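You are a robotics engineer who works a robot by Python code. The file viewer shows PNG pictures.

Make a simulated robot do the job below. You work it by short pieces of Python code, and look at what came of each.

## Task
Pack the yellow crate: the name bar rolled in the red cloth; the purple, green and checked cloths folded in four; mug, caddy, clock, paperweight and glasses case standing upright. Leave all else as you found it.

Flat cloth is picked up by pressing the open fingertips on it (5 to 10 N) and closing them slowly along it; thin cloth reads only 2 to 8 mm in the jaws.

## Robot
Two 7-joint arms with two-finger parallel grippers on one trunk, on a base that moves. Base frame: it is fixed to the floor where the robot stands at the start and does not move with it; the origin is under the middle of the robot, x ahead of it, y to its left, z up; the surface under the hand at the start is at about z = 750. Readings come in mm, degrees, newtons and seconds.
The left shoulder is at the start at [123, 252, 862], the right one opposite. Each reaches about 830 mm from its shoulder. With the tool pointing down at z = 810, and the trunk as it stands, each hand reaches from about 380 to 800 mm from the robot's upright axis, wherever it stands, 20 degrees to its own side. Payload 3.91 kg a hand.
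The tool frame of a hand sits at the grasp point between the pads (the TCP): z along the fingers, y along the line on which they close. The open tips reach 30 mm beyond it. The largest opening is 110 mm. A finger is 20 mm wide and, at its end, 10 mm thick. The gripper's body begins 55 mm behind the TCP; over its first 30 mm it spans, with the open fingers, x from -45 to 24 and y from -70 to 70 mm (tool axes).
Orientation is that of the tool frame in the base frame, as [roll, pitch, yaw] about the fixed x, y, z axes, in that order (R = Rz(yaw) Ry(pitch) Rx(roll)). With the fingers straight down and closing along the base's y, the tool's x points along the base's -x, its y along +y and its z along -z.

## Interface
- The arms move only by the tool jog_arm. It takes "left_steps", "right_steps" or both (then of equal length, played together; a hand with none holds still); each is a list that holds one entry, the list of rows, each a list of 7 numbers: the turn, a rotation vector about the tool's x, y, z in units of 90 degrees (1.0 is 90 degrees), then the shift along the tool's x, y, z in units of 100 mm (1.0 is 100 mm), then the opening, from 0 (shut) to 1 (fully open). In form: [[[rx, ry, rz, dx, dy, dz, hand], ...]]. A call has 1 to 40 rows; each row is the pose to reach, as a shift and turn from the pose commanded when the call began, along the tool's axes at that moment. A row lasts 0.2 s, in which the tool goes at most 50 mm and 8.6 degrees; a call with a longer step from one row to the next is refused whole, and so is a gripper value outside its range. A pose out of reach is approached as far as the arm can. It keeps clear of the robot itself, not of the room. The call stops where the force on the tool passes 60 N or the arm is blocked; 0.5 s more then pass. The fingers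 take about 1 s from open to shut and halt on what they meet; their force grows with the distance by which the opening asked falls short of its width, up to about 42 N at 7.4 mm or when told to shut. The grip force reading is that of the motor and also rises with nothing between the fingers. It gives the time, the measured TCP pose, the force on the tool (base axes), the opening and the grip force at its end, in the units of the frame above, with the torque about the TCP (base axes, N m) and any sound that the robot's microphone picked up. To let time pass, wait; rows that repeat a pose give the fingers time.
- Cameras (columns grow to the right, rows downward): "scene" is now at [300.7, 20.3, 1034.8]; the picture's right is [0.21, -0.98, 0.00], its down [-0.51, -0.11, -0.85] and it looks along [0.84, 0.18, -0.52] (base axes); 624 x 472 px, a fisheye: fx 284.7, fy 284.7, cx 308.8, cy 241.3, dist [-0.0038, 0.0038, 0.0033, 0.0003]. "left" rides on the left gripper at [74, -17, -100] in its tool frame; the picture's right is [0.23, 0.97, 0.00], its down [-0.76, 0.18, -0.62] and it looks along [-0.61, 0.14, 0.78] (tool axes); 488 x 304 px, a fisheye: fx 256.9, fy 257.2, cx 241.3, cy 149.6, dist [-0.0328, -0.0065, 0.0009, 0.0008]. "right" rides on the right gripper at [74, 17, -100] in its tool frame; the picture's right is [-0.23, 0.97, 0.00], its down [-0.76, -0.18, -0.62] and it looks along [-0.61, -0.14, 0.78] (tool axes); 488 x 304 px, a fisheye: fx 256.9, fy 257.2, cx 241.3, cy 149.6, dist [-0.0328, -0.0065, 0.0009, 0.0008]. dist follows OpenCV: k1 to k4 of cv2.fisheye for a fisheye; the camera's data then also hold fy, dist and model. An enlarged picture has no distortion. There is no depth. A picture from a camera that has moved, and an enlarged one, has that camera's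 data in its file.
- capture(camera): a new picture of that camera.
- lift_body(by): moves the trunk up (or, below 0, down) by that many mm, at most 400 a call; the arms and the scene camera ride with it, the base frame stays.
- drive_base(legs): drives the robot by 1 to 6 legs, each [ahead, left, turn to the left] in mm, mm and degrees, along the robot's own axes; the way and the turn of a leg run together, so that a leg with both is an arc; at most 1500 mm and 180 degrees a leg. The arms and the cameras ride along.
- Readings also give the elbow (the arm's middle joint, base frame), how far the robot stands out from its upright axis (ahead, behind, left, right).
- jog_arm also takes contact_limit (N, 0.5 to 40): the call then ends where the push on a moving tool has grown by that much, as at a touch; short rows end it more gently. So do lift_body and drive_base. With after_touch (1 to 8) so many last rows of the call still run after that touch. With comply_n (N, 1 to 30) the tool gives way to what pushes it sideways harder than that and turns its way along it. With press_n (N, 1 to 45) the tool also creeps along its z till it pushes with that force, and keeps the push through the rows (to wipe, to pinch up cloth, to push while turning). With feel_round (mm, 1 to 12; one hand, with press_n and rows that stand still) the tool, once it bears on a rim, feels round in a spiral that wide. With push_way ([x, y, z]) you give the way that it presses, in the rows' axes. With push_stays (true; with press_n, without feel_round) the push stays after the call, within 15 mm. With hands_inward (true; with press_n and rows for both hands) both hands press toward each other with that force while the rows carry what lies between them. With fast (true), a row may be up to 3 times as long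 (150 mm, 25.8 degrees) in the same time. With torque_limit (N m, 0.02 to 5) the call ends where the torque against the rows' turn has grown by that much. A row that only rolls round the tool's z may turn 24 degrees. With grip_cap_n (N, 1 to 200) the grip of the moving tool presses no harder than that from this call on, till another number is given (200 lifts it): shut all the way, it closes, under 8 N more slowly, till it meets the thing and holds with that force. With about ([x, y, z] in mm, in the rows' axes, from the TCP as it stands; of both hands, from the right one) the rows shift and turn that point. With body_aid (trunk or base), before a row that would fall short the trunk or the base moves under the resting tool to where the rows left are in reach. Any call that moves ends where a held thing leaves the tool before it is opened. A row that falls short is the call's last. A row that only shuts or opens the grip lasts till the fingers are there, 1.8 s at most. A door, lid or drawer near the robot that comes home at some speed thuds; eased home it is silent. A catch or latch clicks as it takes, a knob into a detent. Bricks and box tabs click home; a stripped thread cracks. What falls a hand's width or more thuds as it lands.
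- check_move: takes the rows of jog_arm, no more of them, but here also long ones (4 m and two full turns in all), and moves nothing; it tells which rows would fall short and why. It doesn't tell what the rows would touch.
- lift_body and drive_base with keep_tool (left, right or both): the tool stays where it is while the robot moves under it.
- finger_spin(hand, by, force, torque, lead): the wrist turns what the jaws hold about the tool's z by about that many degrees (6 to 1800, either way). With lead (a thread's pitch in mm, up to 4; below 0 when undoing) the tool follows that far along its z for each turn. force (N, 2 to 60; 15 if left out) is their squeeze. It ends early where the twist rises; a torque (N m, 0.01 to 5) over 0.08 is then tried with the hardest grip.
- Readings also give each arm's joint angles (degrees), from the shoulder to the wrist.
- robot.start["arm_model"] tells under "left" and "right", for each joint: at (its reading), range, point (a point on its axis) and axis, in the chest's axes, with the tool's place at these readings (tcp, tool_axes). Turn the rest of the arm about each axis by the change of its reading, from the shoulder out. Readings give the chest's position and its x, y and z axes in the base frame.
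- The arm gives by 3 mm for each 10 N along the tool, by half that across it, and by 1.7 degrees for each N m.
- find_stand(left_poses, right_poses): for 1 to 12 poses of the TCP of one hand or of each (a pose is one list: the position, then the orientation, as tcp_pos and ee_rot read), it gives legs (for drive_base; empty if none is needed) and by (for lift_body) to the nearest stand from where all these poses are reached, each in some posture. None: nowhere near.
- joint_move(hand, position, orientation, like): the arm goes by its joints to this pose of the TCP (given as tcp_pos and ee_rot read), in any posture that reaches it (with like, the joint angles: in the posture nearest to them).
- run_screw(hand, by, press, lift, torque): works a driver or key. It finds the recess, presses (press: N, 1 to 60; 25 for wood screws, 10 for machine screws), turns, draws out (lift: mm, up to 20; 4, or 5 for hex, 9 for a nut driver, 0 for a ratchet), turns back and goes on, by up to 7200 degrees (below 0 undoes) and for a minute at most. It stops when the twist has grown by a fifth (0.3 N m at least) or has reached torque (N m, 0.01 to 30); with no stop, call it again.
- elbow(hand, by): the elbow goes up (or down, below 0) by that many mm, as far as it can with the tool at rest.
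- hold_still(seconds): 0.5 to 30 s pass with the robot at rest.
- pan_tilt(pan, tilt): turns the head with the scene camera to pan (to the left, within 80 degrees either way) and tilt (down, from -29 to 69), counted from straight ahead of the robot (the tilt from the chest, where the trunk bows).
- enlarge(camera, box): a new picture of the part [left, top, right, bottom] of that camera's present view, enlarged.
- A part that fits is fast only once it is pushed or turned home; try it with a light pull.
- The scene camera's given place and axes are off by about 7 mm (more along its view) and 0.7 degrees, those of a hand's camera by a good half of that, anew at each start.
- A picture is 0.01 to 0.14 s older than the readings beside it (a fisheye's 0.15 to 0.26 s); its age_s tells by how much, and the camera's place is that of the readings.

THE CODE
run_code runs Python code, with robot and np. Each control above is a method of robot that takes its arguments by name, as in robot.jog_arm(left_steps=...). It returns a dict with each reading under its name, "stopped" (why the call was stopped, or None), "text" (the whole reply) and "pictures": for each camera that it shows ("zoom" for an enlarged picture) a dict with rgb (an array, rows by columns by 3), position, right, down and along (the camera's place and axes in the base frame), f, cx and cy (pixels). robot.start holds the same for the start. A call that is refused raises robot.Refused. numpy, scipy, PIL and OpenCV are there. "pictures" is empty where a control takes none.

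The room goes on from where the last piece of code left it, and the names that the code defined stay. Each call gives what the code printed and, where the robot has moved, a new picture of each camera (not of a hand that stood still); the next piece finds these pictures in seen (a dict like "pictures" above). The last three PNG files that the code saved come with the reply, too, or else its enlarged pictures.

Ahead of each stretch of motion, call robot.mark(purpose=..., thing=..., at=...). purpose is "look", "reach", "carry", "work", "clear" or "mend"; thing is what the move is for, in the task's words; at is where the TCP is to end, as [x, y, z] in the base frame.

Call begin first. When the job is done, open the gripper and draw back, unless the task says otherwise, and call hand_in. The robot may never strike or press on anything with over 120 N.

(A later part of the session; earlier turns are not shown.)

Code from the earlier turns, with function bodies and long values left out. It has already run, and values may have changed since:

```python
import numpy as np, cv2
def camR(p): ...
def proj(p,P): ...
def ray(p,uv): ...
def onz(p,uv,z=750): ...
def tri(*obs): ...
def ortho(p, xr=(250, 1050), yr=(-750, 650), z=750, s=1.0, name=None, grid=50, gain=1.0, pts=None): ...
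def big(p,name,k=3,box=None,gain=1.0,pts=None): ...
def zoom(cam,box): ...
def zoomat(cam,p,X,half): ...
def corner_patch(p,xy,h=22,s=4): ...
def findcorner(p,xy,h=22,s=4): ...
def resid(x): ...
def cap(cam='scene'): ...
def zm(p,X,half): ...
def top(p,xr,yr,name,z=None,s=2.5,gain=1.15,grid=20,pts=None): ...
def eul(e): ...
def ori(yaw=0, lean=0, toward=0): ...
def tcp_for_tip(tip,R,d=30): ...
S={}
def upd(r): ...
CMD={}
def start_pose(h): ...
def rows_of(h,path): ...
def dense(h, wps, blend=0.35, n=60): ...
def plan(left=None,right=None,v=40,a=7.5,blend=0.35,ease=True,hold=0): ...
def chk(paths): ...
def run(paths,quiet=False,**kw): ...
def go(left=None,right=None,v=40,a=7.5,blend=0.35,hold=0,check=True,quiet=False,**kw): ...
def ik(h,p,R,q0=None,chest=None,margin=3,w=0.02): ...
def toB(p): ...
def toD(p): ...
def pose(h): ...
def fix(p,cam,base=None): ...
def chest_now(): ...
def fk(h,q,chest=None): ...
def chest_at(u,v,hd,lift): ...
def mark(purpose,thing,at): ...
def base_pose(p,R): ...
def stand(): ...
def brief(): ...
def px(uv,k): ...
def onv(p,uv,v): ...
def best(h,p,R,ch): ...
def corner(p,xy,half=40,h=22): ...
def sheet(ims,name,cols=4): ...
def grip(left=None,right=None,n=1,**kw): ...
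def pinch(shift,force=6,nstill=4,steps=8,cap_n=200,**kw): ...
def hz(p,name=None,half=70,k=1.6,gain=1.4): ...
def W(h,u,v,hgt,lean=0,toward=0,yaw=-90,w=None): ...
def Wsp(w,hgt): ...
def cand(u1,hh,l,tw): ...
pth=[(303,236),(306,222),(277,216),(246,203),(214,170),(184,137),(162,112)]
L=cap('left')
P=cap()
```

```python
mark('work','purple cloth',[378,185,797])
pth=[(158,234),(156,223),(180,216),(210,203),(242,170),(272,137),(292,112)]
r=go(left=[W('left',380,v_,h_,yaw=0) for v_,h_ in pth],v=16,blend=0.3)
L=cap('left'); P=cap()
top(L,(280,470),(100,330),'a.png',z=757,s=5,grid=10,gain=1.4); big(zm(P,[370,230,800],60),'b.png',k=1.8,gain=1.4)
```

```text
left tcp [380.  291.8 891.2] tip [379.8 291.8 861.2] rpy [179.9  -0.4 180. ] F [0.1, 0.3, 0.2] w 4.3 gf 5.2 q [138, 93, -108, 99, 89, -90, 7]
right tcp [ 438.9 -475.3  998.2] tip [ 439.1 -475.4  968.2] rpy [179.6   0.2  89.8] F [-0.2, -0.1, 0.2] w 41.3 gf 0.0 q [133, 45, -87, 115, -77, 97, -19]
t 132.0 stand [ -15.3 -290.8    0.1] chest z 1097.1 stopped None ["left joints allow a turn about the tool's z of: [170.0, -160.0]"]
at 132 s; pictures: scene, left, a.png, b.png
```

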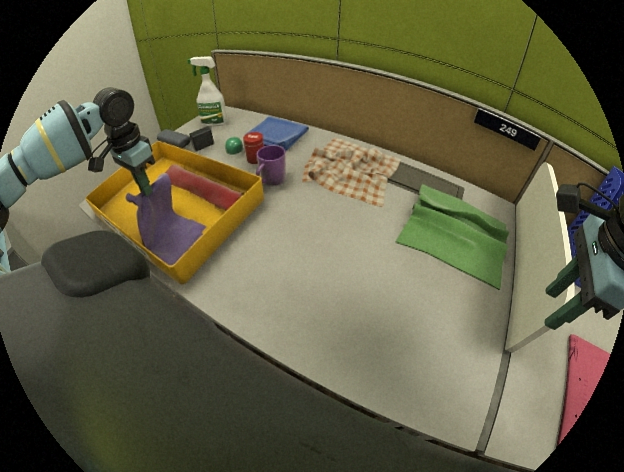

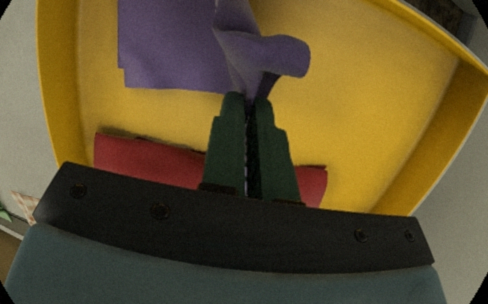

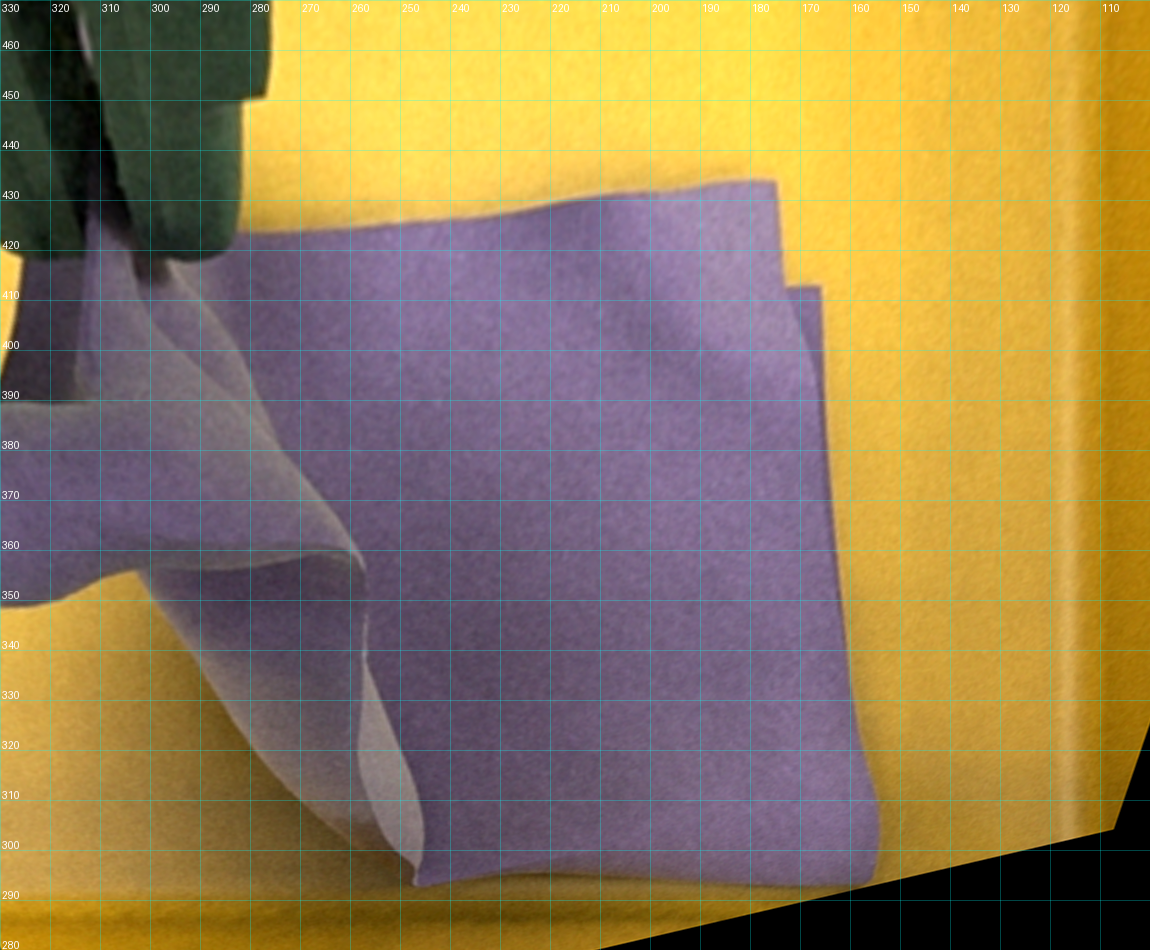

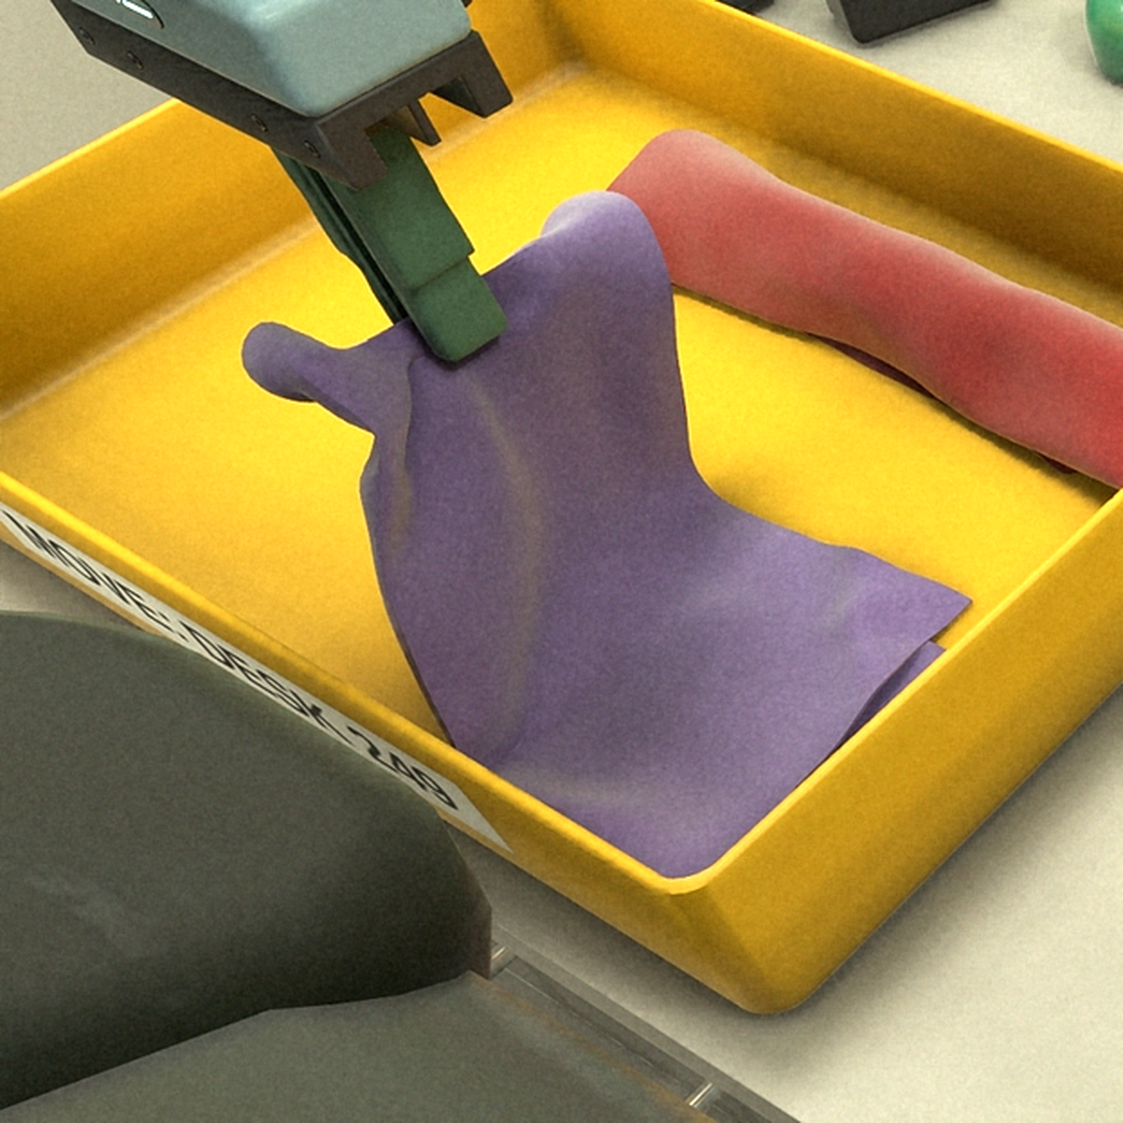

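```python
pth=[(372,312,90,0),(366,322,76,0),(362,300,80,3),(360,268,72,10),(359,236,52,18),(359,215,30,24)]
r=go(left=[W('left',u_,v_,h_,l,270,yaw=0) for u_,v_,h_,l in pth],v=13,a=4,blend=0.3)
L=cap('left'); P=cap()
big(L,'a.png',k=2.5,gain=1.4); big(zm(P,[370,230,780],55),'b.png',k=1.8,gain=1.4)
```

```text
left tcp [358.7 202.6 806.9] tip [358.5 214.8 779.5] rpy [156.   -0.3 179.9] F [-0.3, -0.3, 0.5] w 4.3 gf 5.4 q [124, 84, -114, 123, 61, -89, 43]
right tcp [ 438.9 -475.3  998.2] tip [ 439.1 -475.4  968.2] rpy [179.6   0.2  89.8] F [-0.2, 0.1, 0.1] w 41.3 gf 0.1 q [133, 45, -87, 115, -77, 97, -19]
t 135.8 stand [ -15.3 -290.7    0.1] chest z 1097.1 stopped None ["left joints allow a turn about the tool's z of: [210.0, -130.0]"]
at 136 s; pictures: scene, left, a.png, b.png
```

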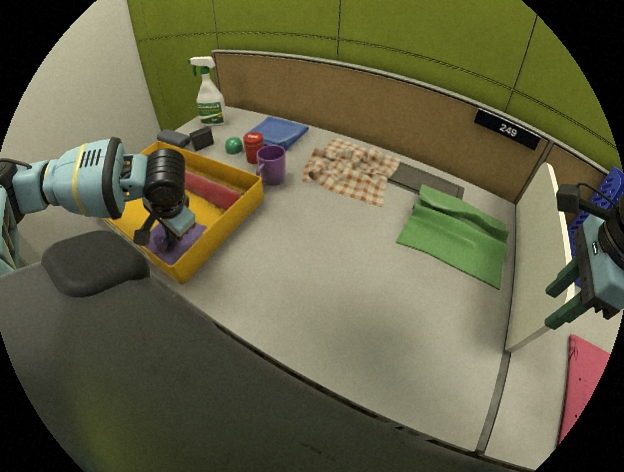

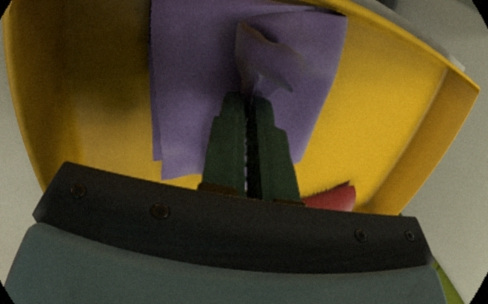

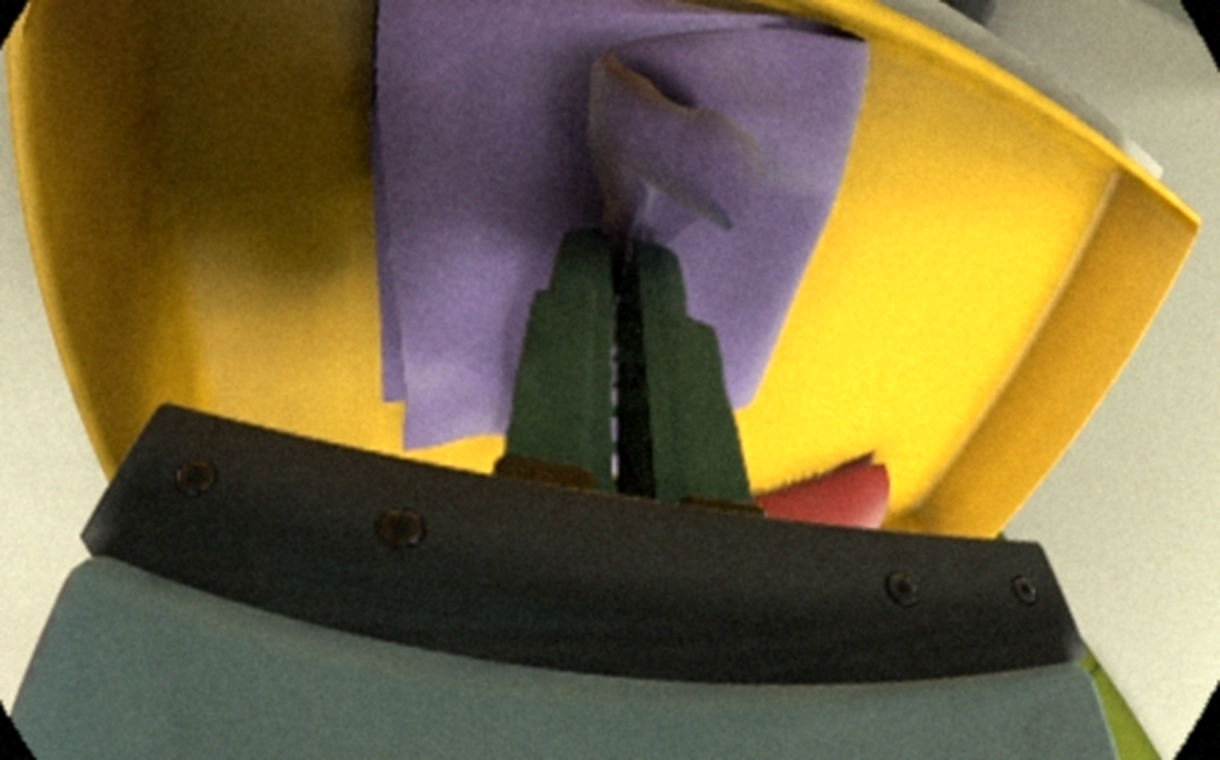

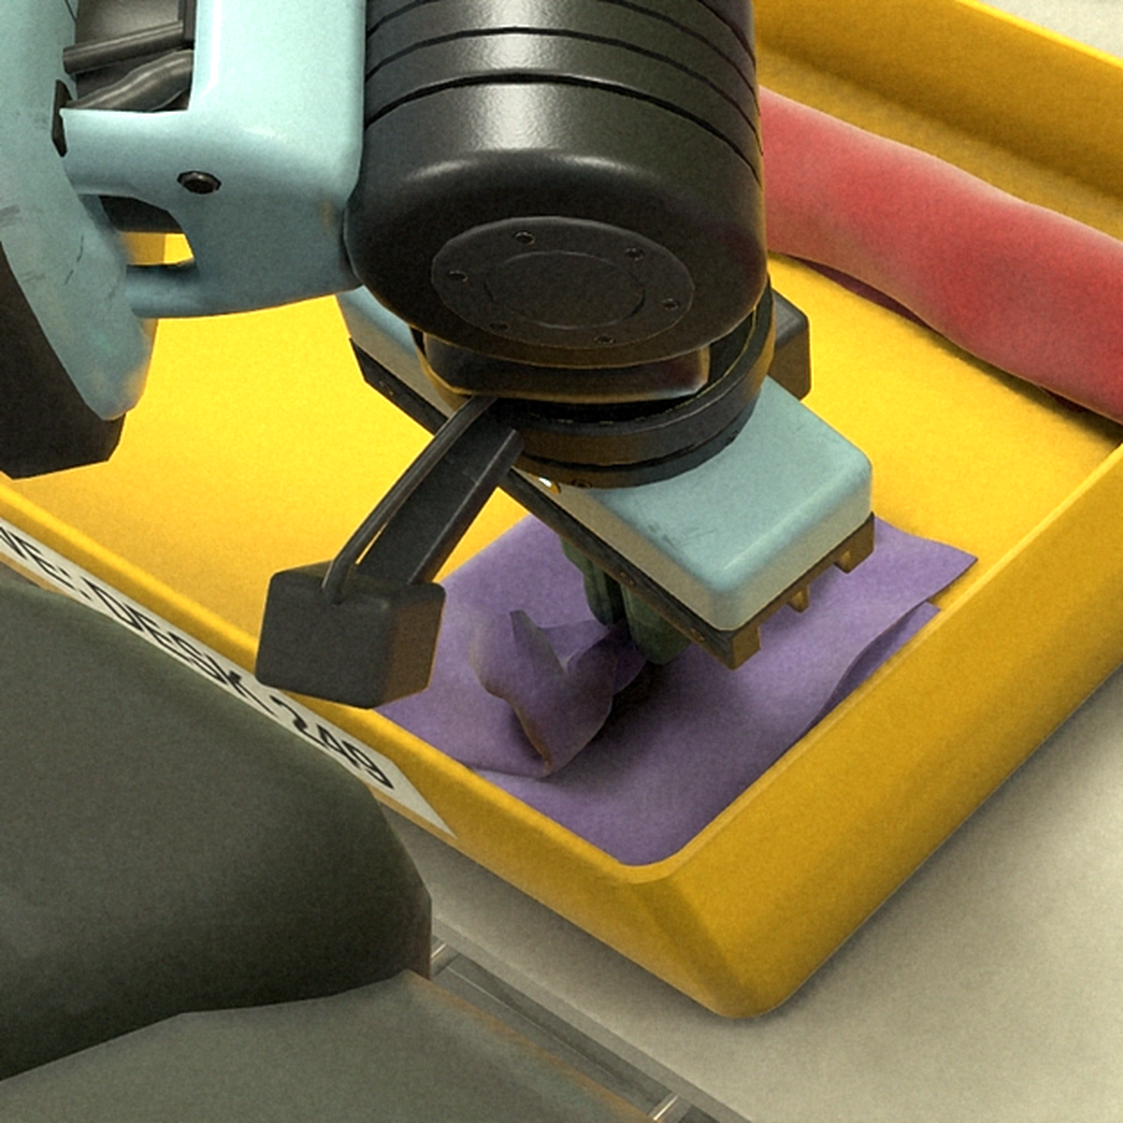

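```python
top(L,(280,470),(120,330),'a.png',z=759,s=5,grid=10,gain=1.5)
```

```text
at 136 s; pictures: a.png
```

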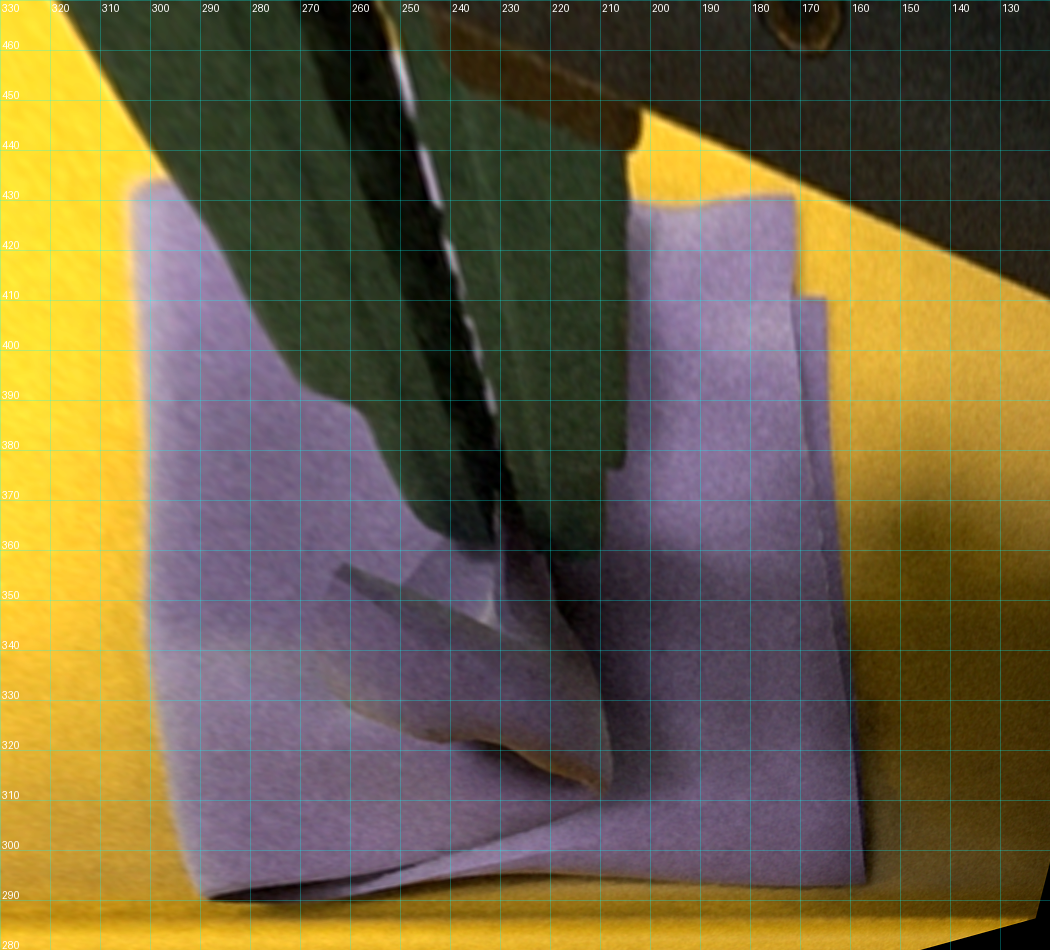

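```python
r=go(left=[W('left',359,208,20,14,270,yaw=0)],v=8,a=4,quiet=True)
mark('clear','purple cloth',[359,215,850])
r=grip(left=20,n=2,quiet=True)
r=go(left=[W('left',359,192,24,10,270,yaw=0,w=22),W('left',359,172,26,4,270,yaw=0,w=22),W('left',360,165,45,0,270,yaw=0,w=22),W('left',362,185,80,0,270,yaw=0,w=20)],v=12,a=4)
L=cap('left'); P=cap()
top(L,(280,470),(120,330),'a.png',z=762,s=5,grid=10,gain=1.5); big(zm(P,[370,230,780],50),'b.png',k=1.8,gain=1.4)
```

```text
left tcp [361.4 184.9 858.9] tip [361.2 185.  828.9] rpy [179.9  -0.3 179.9] F [0.0, 0.1, 0.3] w 20.3 gf 0.1 q [127, 92, -103, 119, 86, -84, 27]
right tcp [ 438.9 -475.3  998.2] tip [ 439.1 -475.4  968.2] rpy [179.6   0.2  89.8] F [-0.2, 0.0, 0.1] w 41.3 gf 0.1 q [133, 45, -87, 115, -77, 97, -19]
t 140.2 stand [ -15.3 -290.7    0.1] chest z 1097.1 stopped None ["left joints allow a turn about the tool's z of: [190.0, -140.0]"]
at 140 s; pictures: scene, left, a.png, b.png
```

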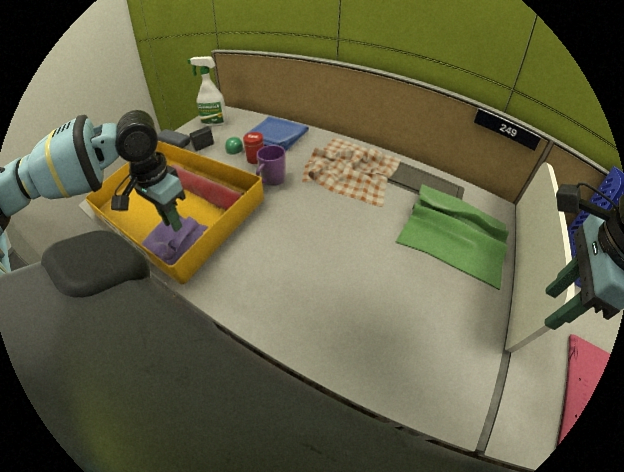

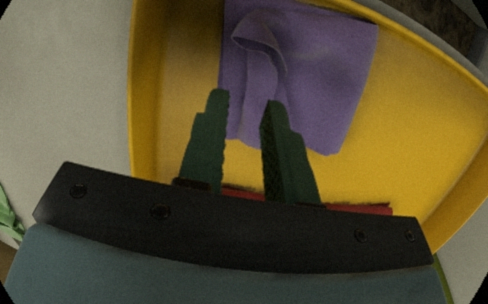

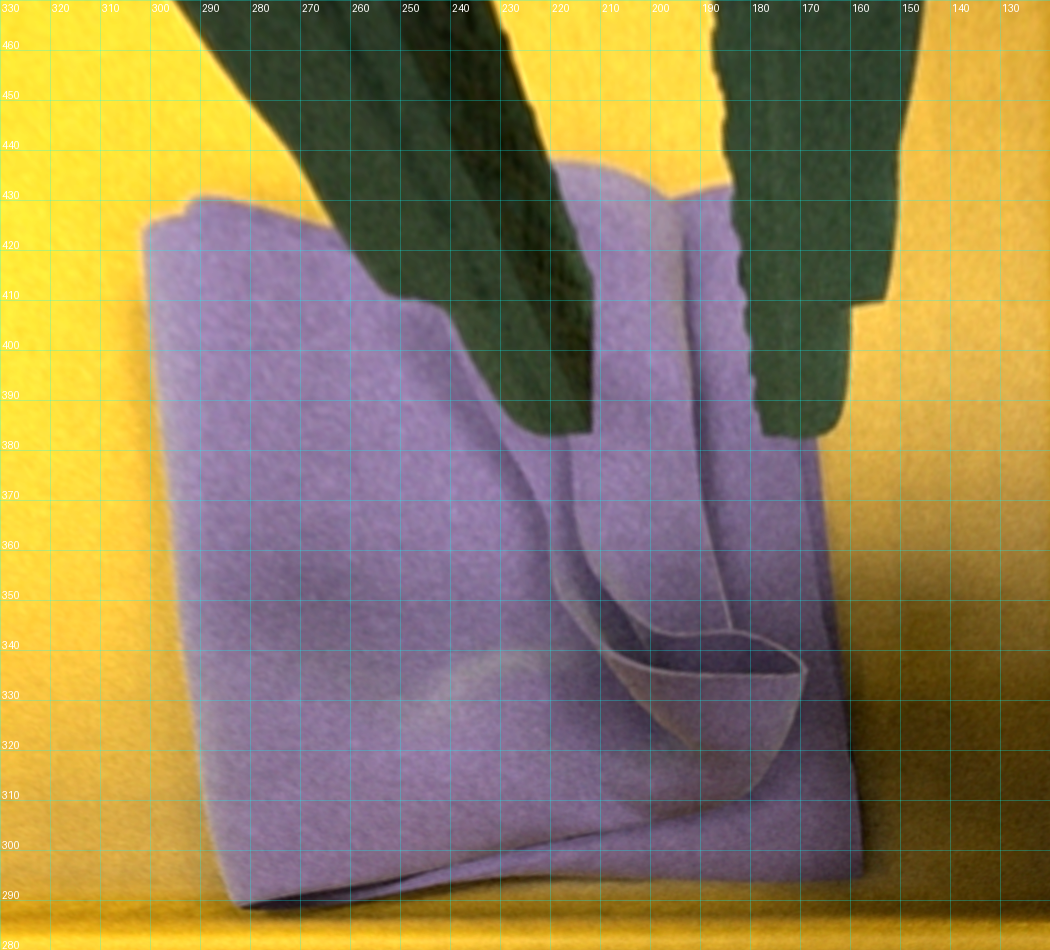

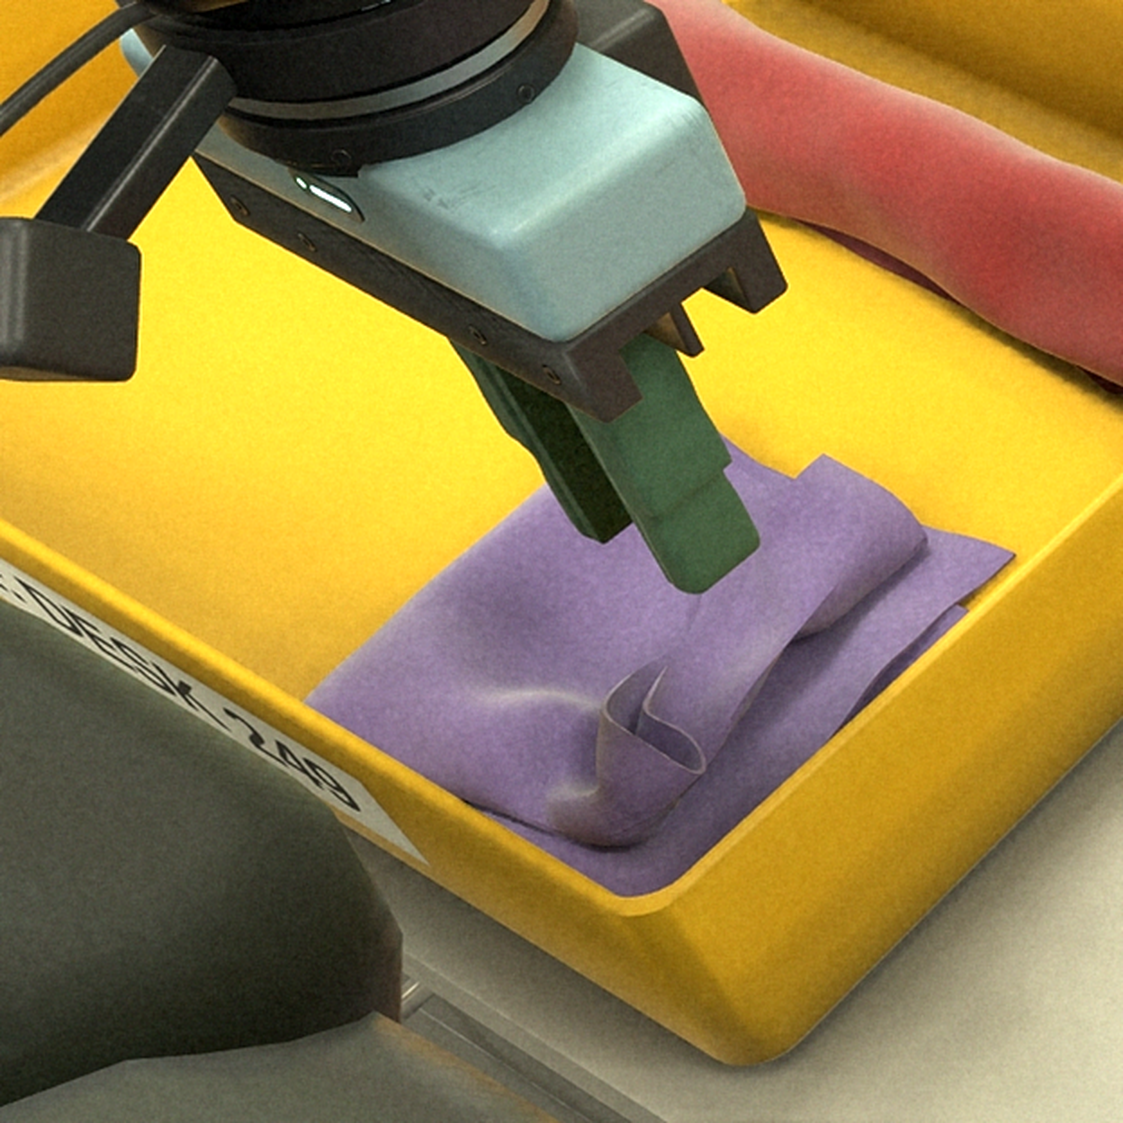

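```python
def spread(h,A,dirdeg,yaw,h0,w1,tilt=3,w0=12,force=4,via=None,hclear=45):
    # pin with the finger at A, sweep the other along dirdeg
    d=np.array([np.cos(np.radians(dirdeg)),np.sin(np.radians(dirdeg)),0]); A=np.array([A[0],A[1],0.])
    c=A+d*w0/2; Wp=lambda hg: W(h,c[0],c[1],hg,tilt,dirdeg+180,yaw=yaw,w=w0)
    go(**{h:(via or [])+[Wp(h0+hclear),Wp(h0+6)]},v=30,quiet=True)
    go(**{h:[Wp(h0-10)]},v=3,contact_limit=3,quiet=True)
    p,R=pose(h); ay=R.apply([0,1,0]); ay=ay*np.sign(ay@d); print('touch at',(p+R.apply([0,0,30])).round(1))
    rows=[(p+ay*(w-w0)/2,R,w) for w in np.linspace(w0,w1,int((w1-w0)/7)+1)]
    return run({h:rows+[rows[-1]]},press_n=force)
mark('mend','purple cloth',[356,207,793])
r=spread('left',(356,256),-90,0,11,96)
L=cap('left'); P=cap()
top(L,(280,470),(120,330),'a.png',z=762,s=5,grid=10,gain=1.5); big(zm(P,[370,230,780],50),'b.png',k=1.8,gain=1.4)
```

```text
touch at [354.9 249.6 760.1]
left tcp [355.3 210.  790.7] tip [355.1 208.7 760.7] rpy [-177.5   -0.4 -179.9] F [0.3, 0.6, 2.8] w 95.9 gf 0.3 q [117, 92, -106, 112, 85, -72, 21]
right tcp [ 438.8 -475.4  998.2] tip [ 439.  -475.5  968.2] rpy [179.6   0.2  89.8] F [-0.2, 0.1, 0.1] w 41.3 gf 0.1 q [133, 45, -87, 115, -77, 97, -19]
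t 146.2 stand [ -15.3 -290.7    0.1] chest z 1097.1 stopped None ["left joints allow a turn about the tool's z of: [190.0, -150.0]"]
at 146 s; pictures: scene, left, a.png, b.png
```

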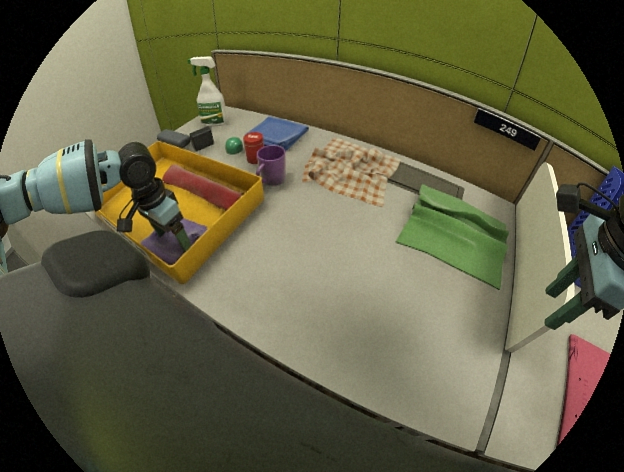

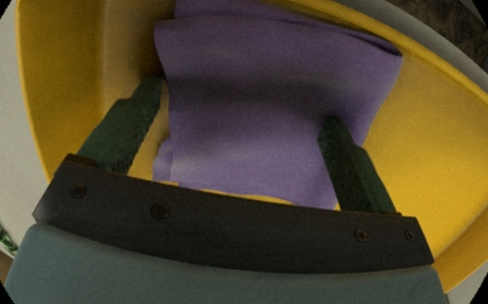

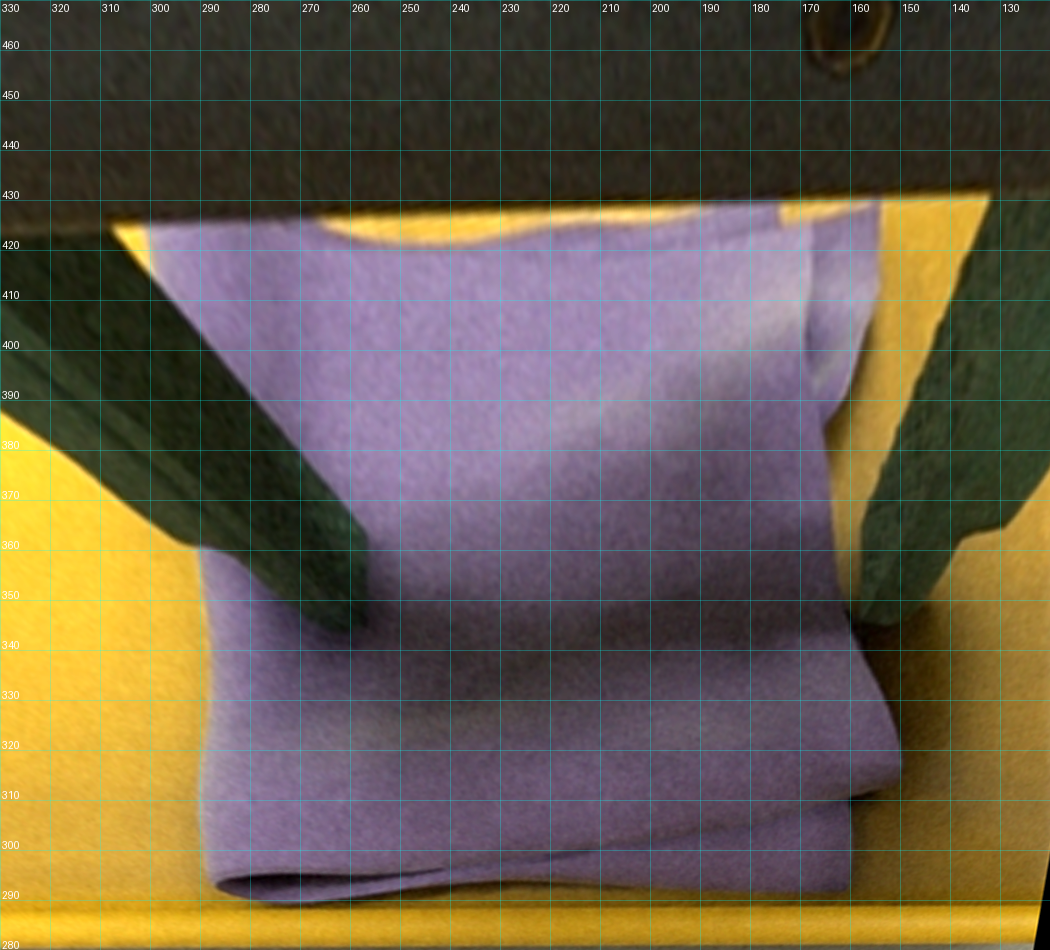

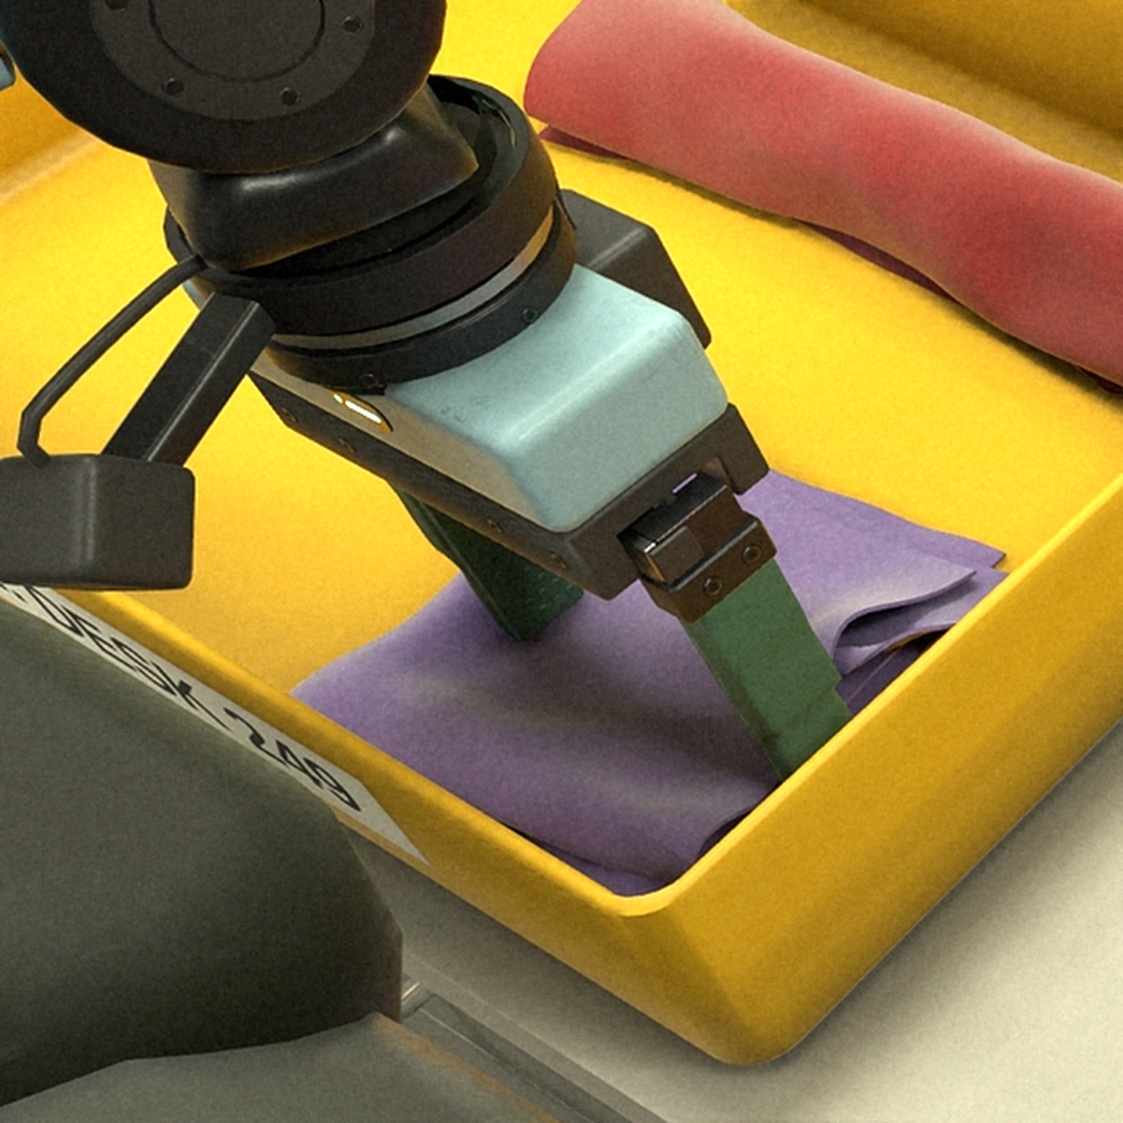

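```python
mark('clear','purple cloth',[500,-50,900])
r=go(left=[W('left',356,209,50,2,90,yaw=0,w=96),W('left',370,195,115,0,0,yaw=-8,w=80),W('left',440,60,135,yaw=-45,w=55),W('left',520,-90,120,yaw=-82,w=42)],v=45,a=8)
P=cap(); big(zm(P,[370,230,780],45),'c.png',k=1.6,gain=1.4)
r=upd(robot.pan_tilt(pan=0,tilt=52))
P=cap(); L=cap('left')
top(P,(580,920),(-560,-180),'a.png',s=3); big(zm(L,[750,-260,770],70),'b.png',k=2.2,gain=1.3)
```

```text
left tcp [519.4 -89.8 901.5] tip [519.3 -90.  871.5] rpy [-179.7    0.3   98. ] F [0.0, 0.0, 0.4] w 43.3 gf 0.0 q [123, 40, -93, 98, 92, -88, -24]
right tcp [ 438.9 -475.1  998.2] tip [ 439.1 -475.2  968.2] rpy [179.6   0.2  89.8] F [-0.3, -0.1, 0.2] w 41.3 gf 0.1 q [133, 45, -87, 115, -78, 97, -19]
t 149.3 stand [ -15.3 -290.7    0.1] chest z 1098.7 stopped None ["left joints allow a turn about the tool's z of: [140.0, -190.0]"]
at 151 s; pictures: scene, left, c.png, a.png, b.png
```

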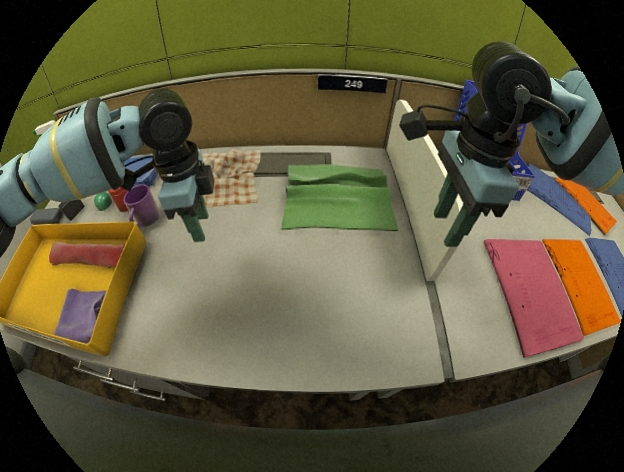

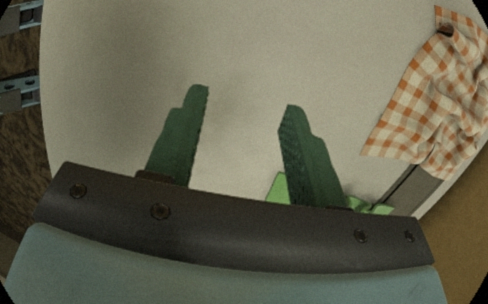

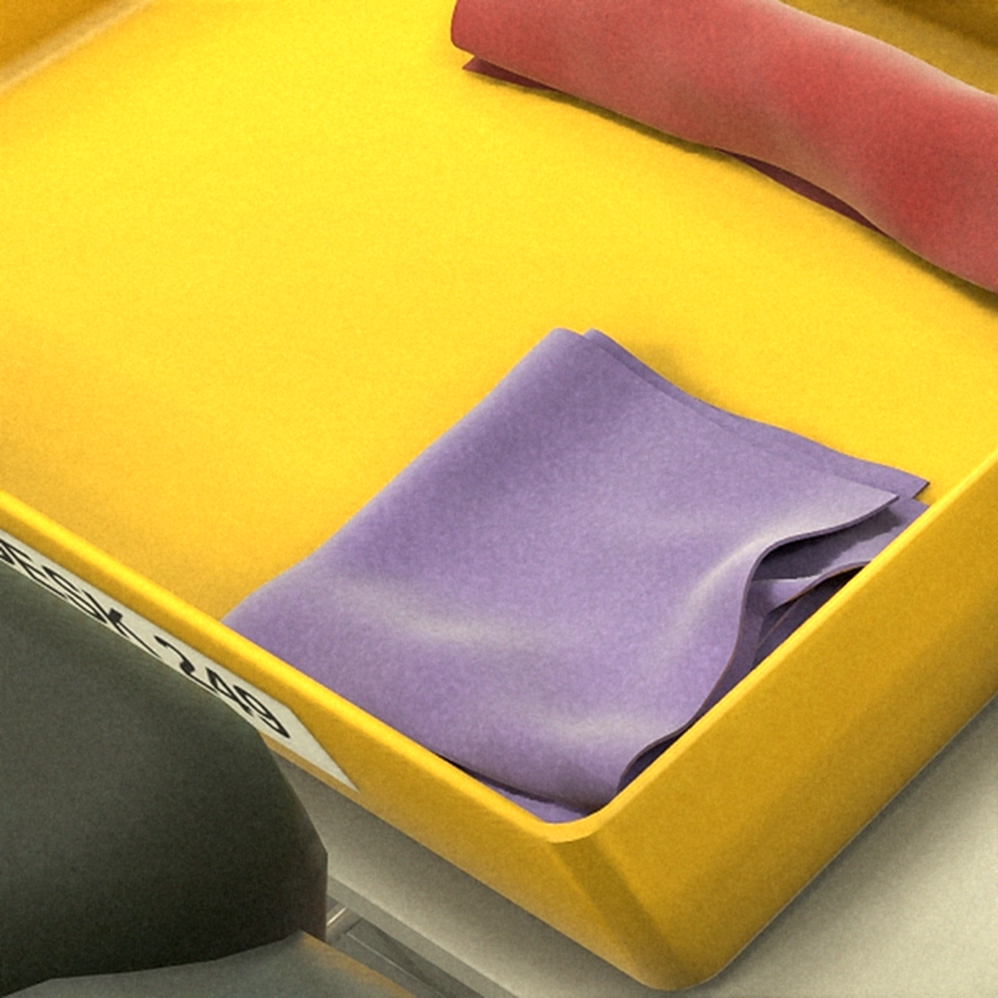

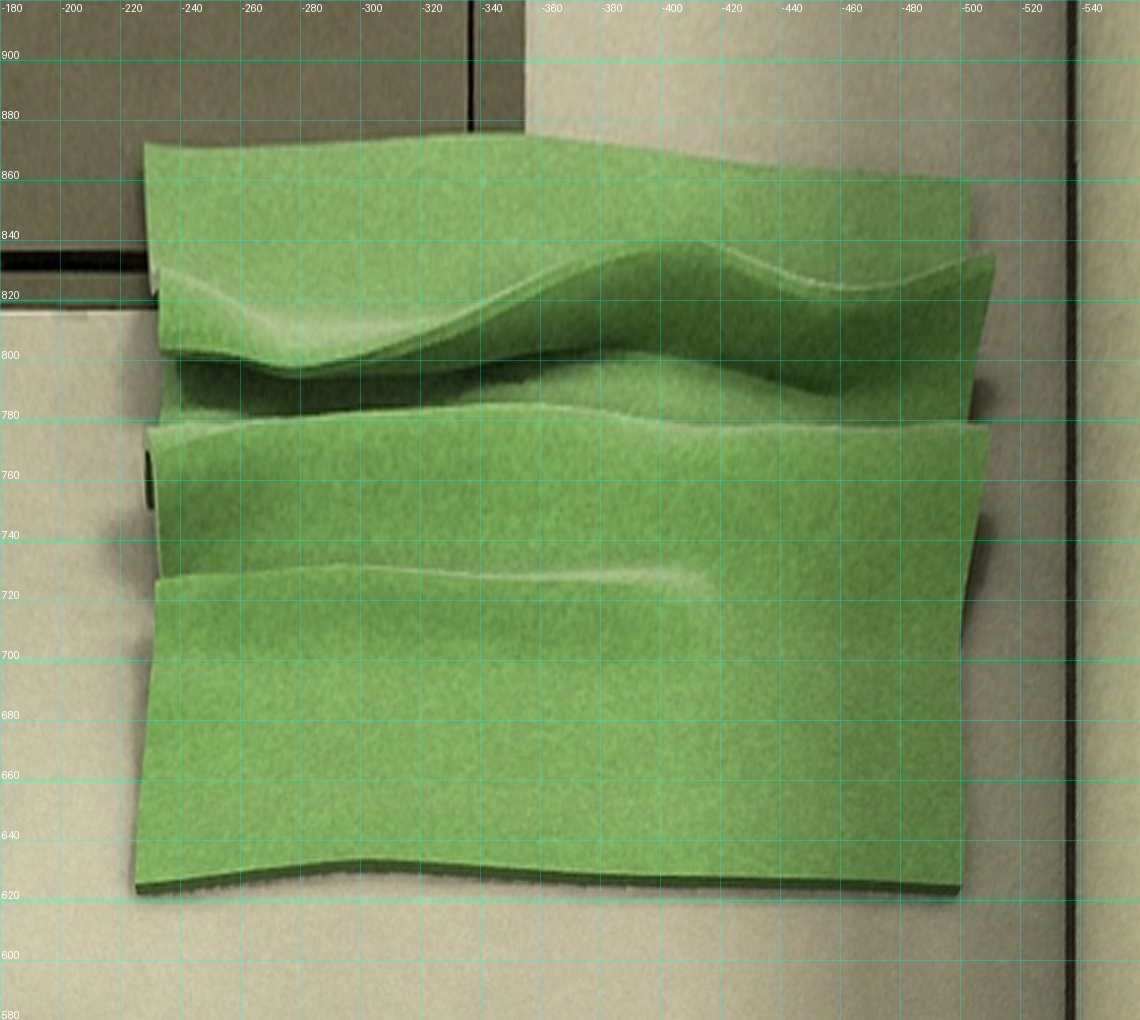

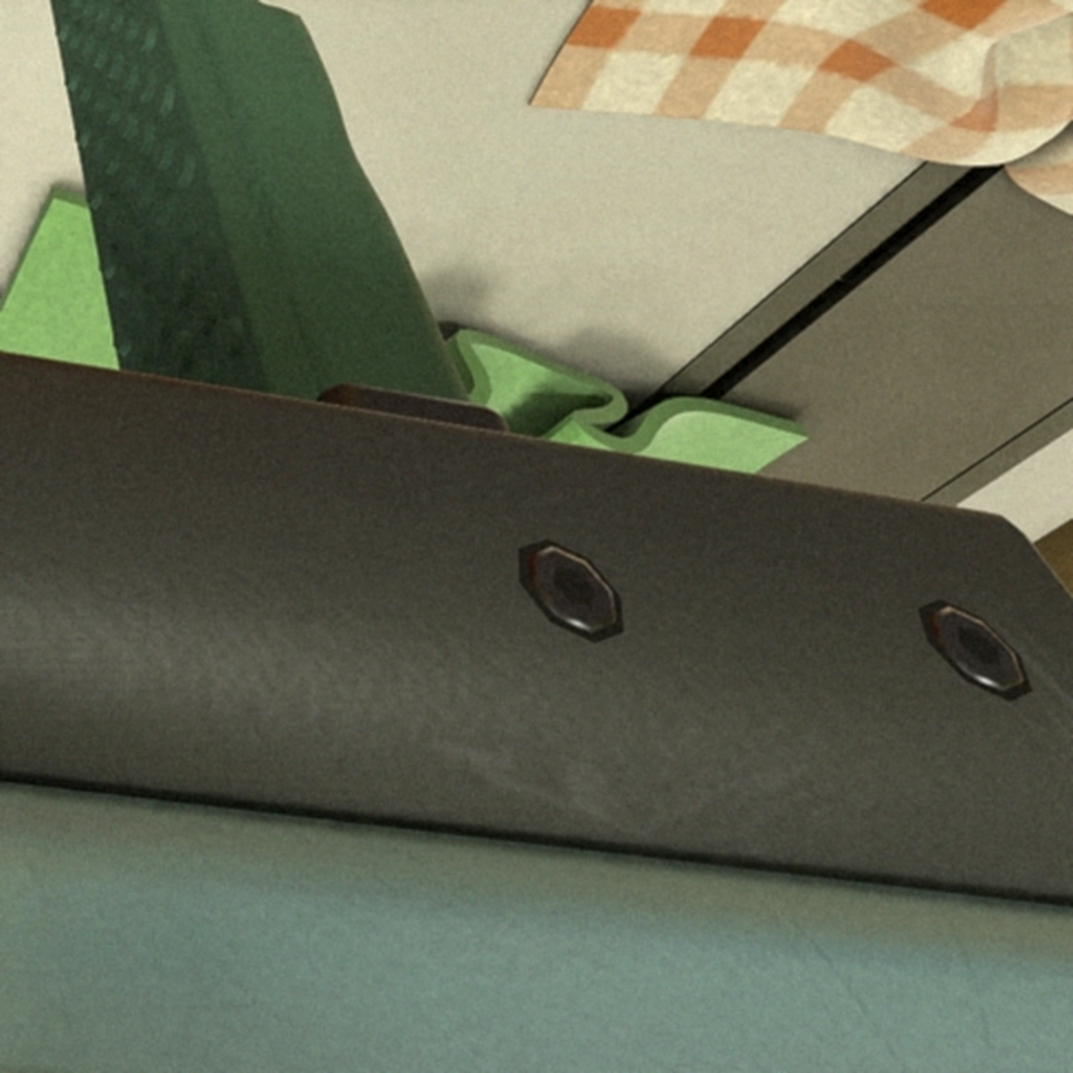

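```python
def divclear(q=None):
    q=S['right_joint angles'] if q is None else q
    pts=fk('right',q)[2]; e,w=pts[3],pts[5]; out=[]
    for t in np.linspace(0,1,11):
        p=e+(w-e)*t; c=np.array([np.clip(p[0],485,980),np.clip(p[1],-552,-535),min(p[2],955)]); out.append(int(np.linalg.norm(p-c)))
    return e.round(0),w.round(0),out
mark('reach','green cloth',[655,-253,790])
r=upd(robot.drive_base(legs=[[30,0,0]])); CMD.clear()
r=go(left=[W('left',610,-200,90,6,90,w=40),W('left',653,-253,50,10,90,w=40)],right=[W('right',540,-445,170,6,90,w=40),W('right',630,-446,100,10,90,w=40),W('right',655,-447,50,10,90,w=40)],v=35)
print(divclear())
L=cap('left'); Rr=cap('right')
I1=ortho(L,xr=(590,730),yr=(-320,-200),z=754,s=4,grid=10,gain=1.3); I2=ortho(Rr,xr=(590,730),yr=(-530,-410),z=757,s=4,grid=10,gain=1.3); sheet([I1,I2],'a.png')
```

```text
left tcp [ 651.4 -248.2  831. ] tip [ 651.5 -253.3  801.4] rpy [179.8   9.8  89.8] F [0.1, 0.2, 0.5] w 40.2 gf 0.0 q [113, 9, -90, 55, 91, -78, -45]
right tcp [ 653.4 -442.1  836.1] tip [ 653.6 -447.3  806.6] rpy [179.7  10.   89.9] F [-0.2, -0.1, 0.4] w 41.3 gf 0.0 q [118, 16, -98, 61, -95, 88, -44]
t 154.0 stand [  19.9 -290.9    0.2] chest z 1099.1 stopped None ["left joints allow a turn about the tool's z of: [120.0, -220.0]", "right joints allow a turn about the tool's z of: [220.0, -120.0]"]
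(array([ 417., -603., 1069.]), array([ 652., -408., 1023.]), [142, 122, 107, 100, 96, 95, 99, 106, 116, 129, 143])
at 154 s; pictures: scene, right, left, a.png
```

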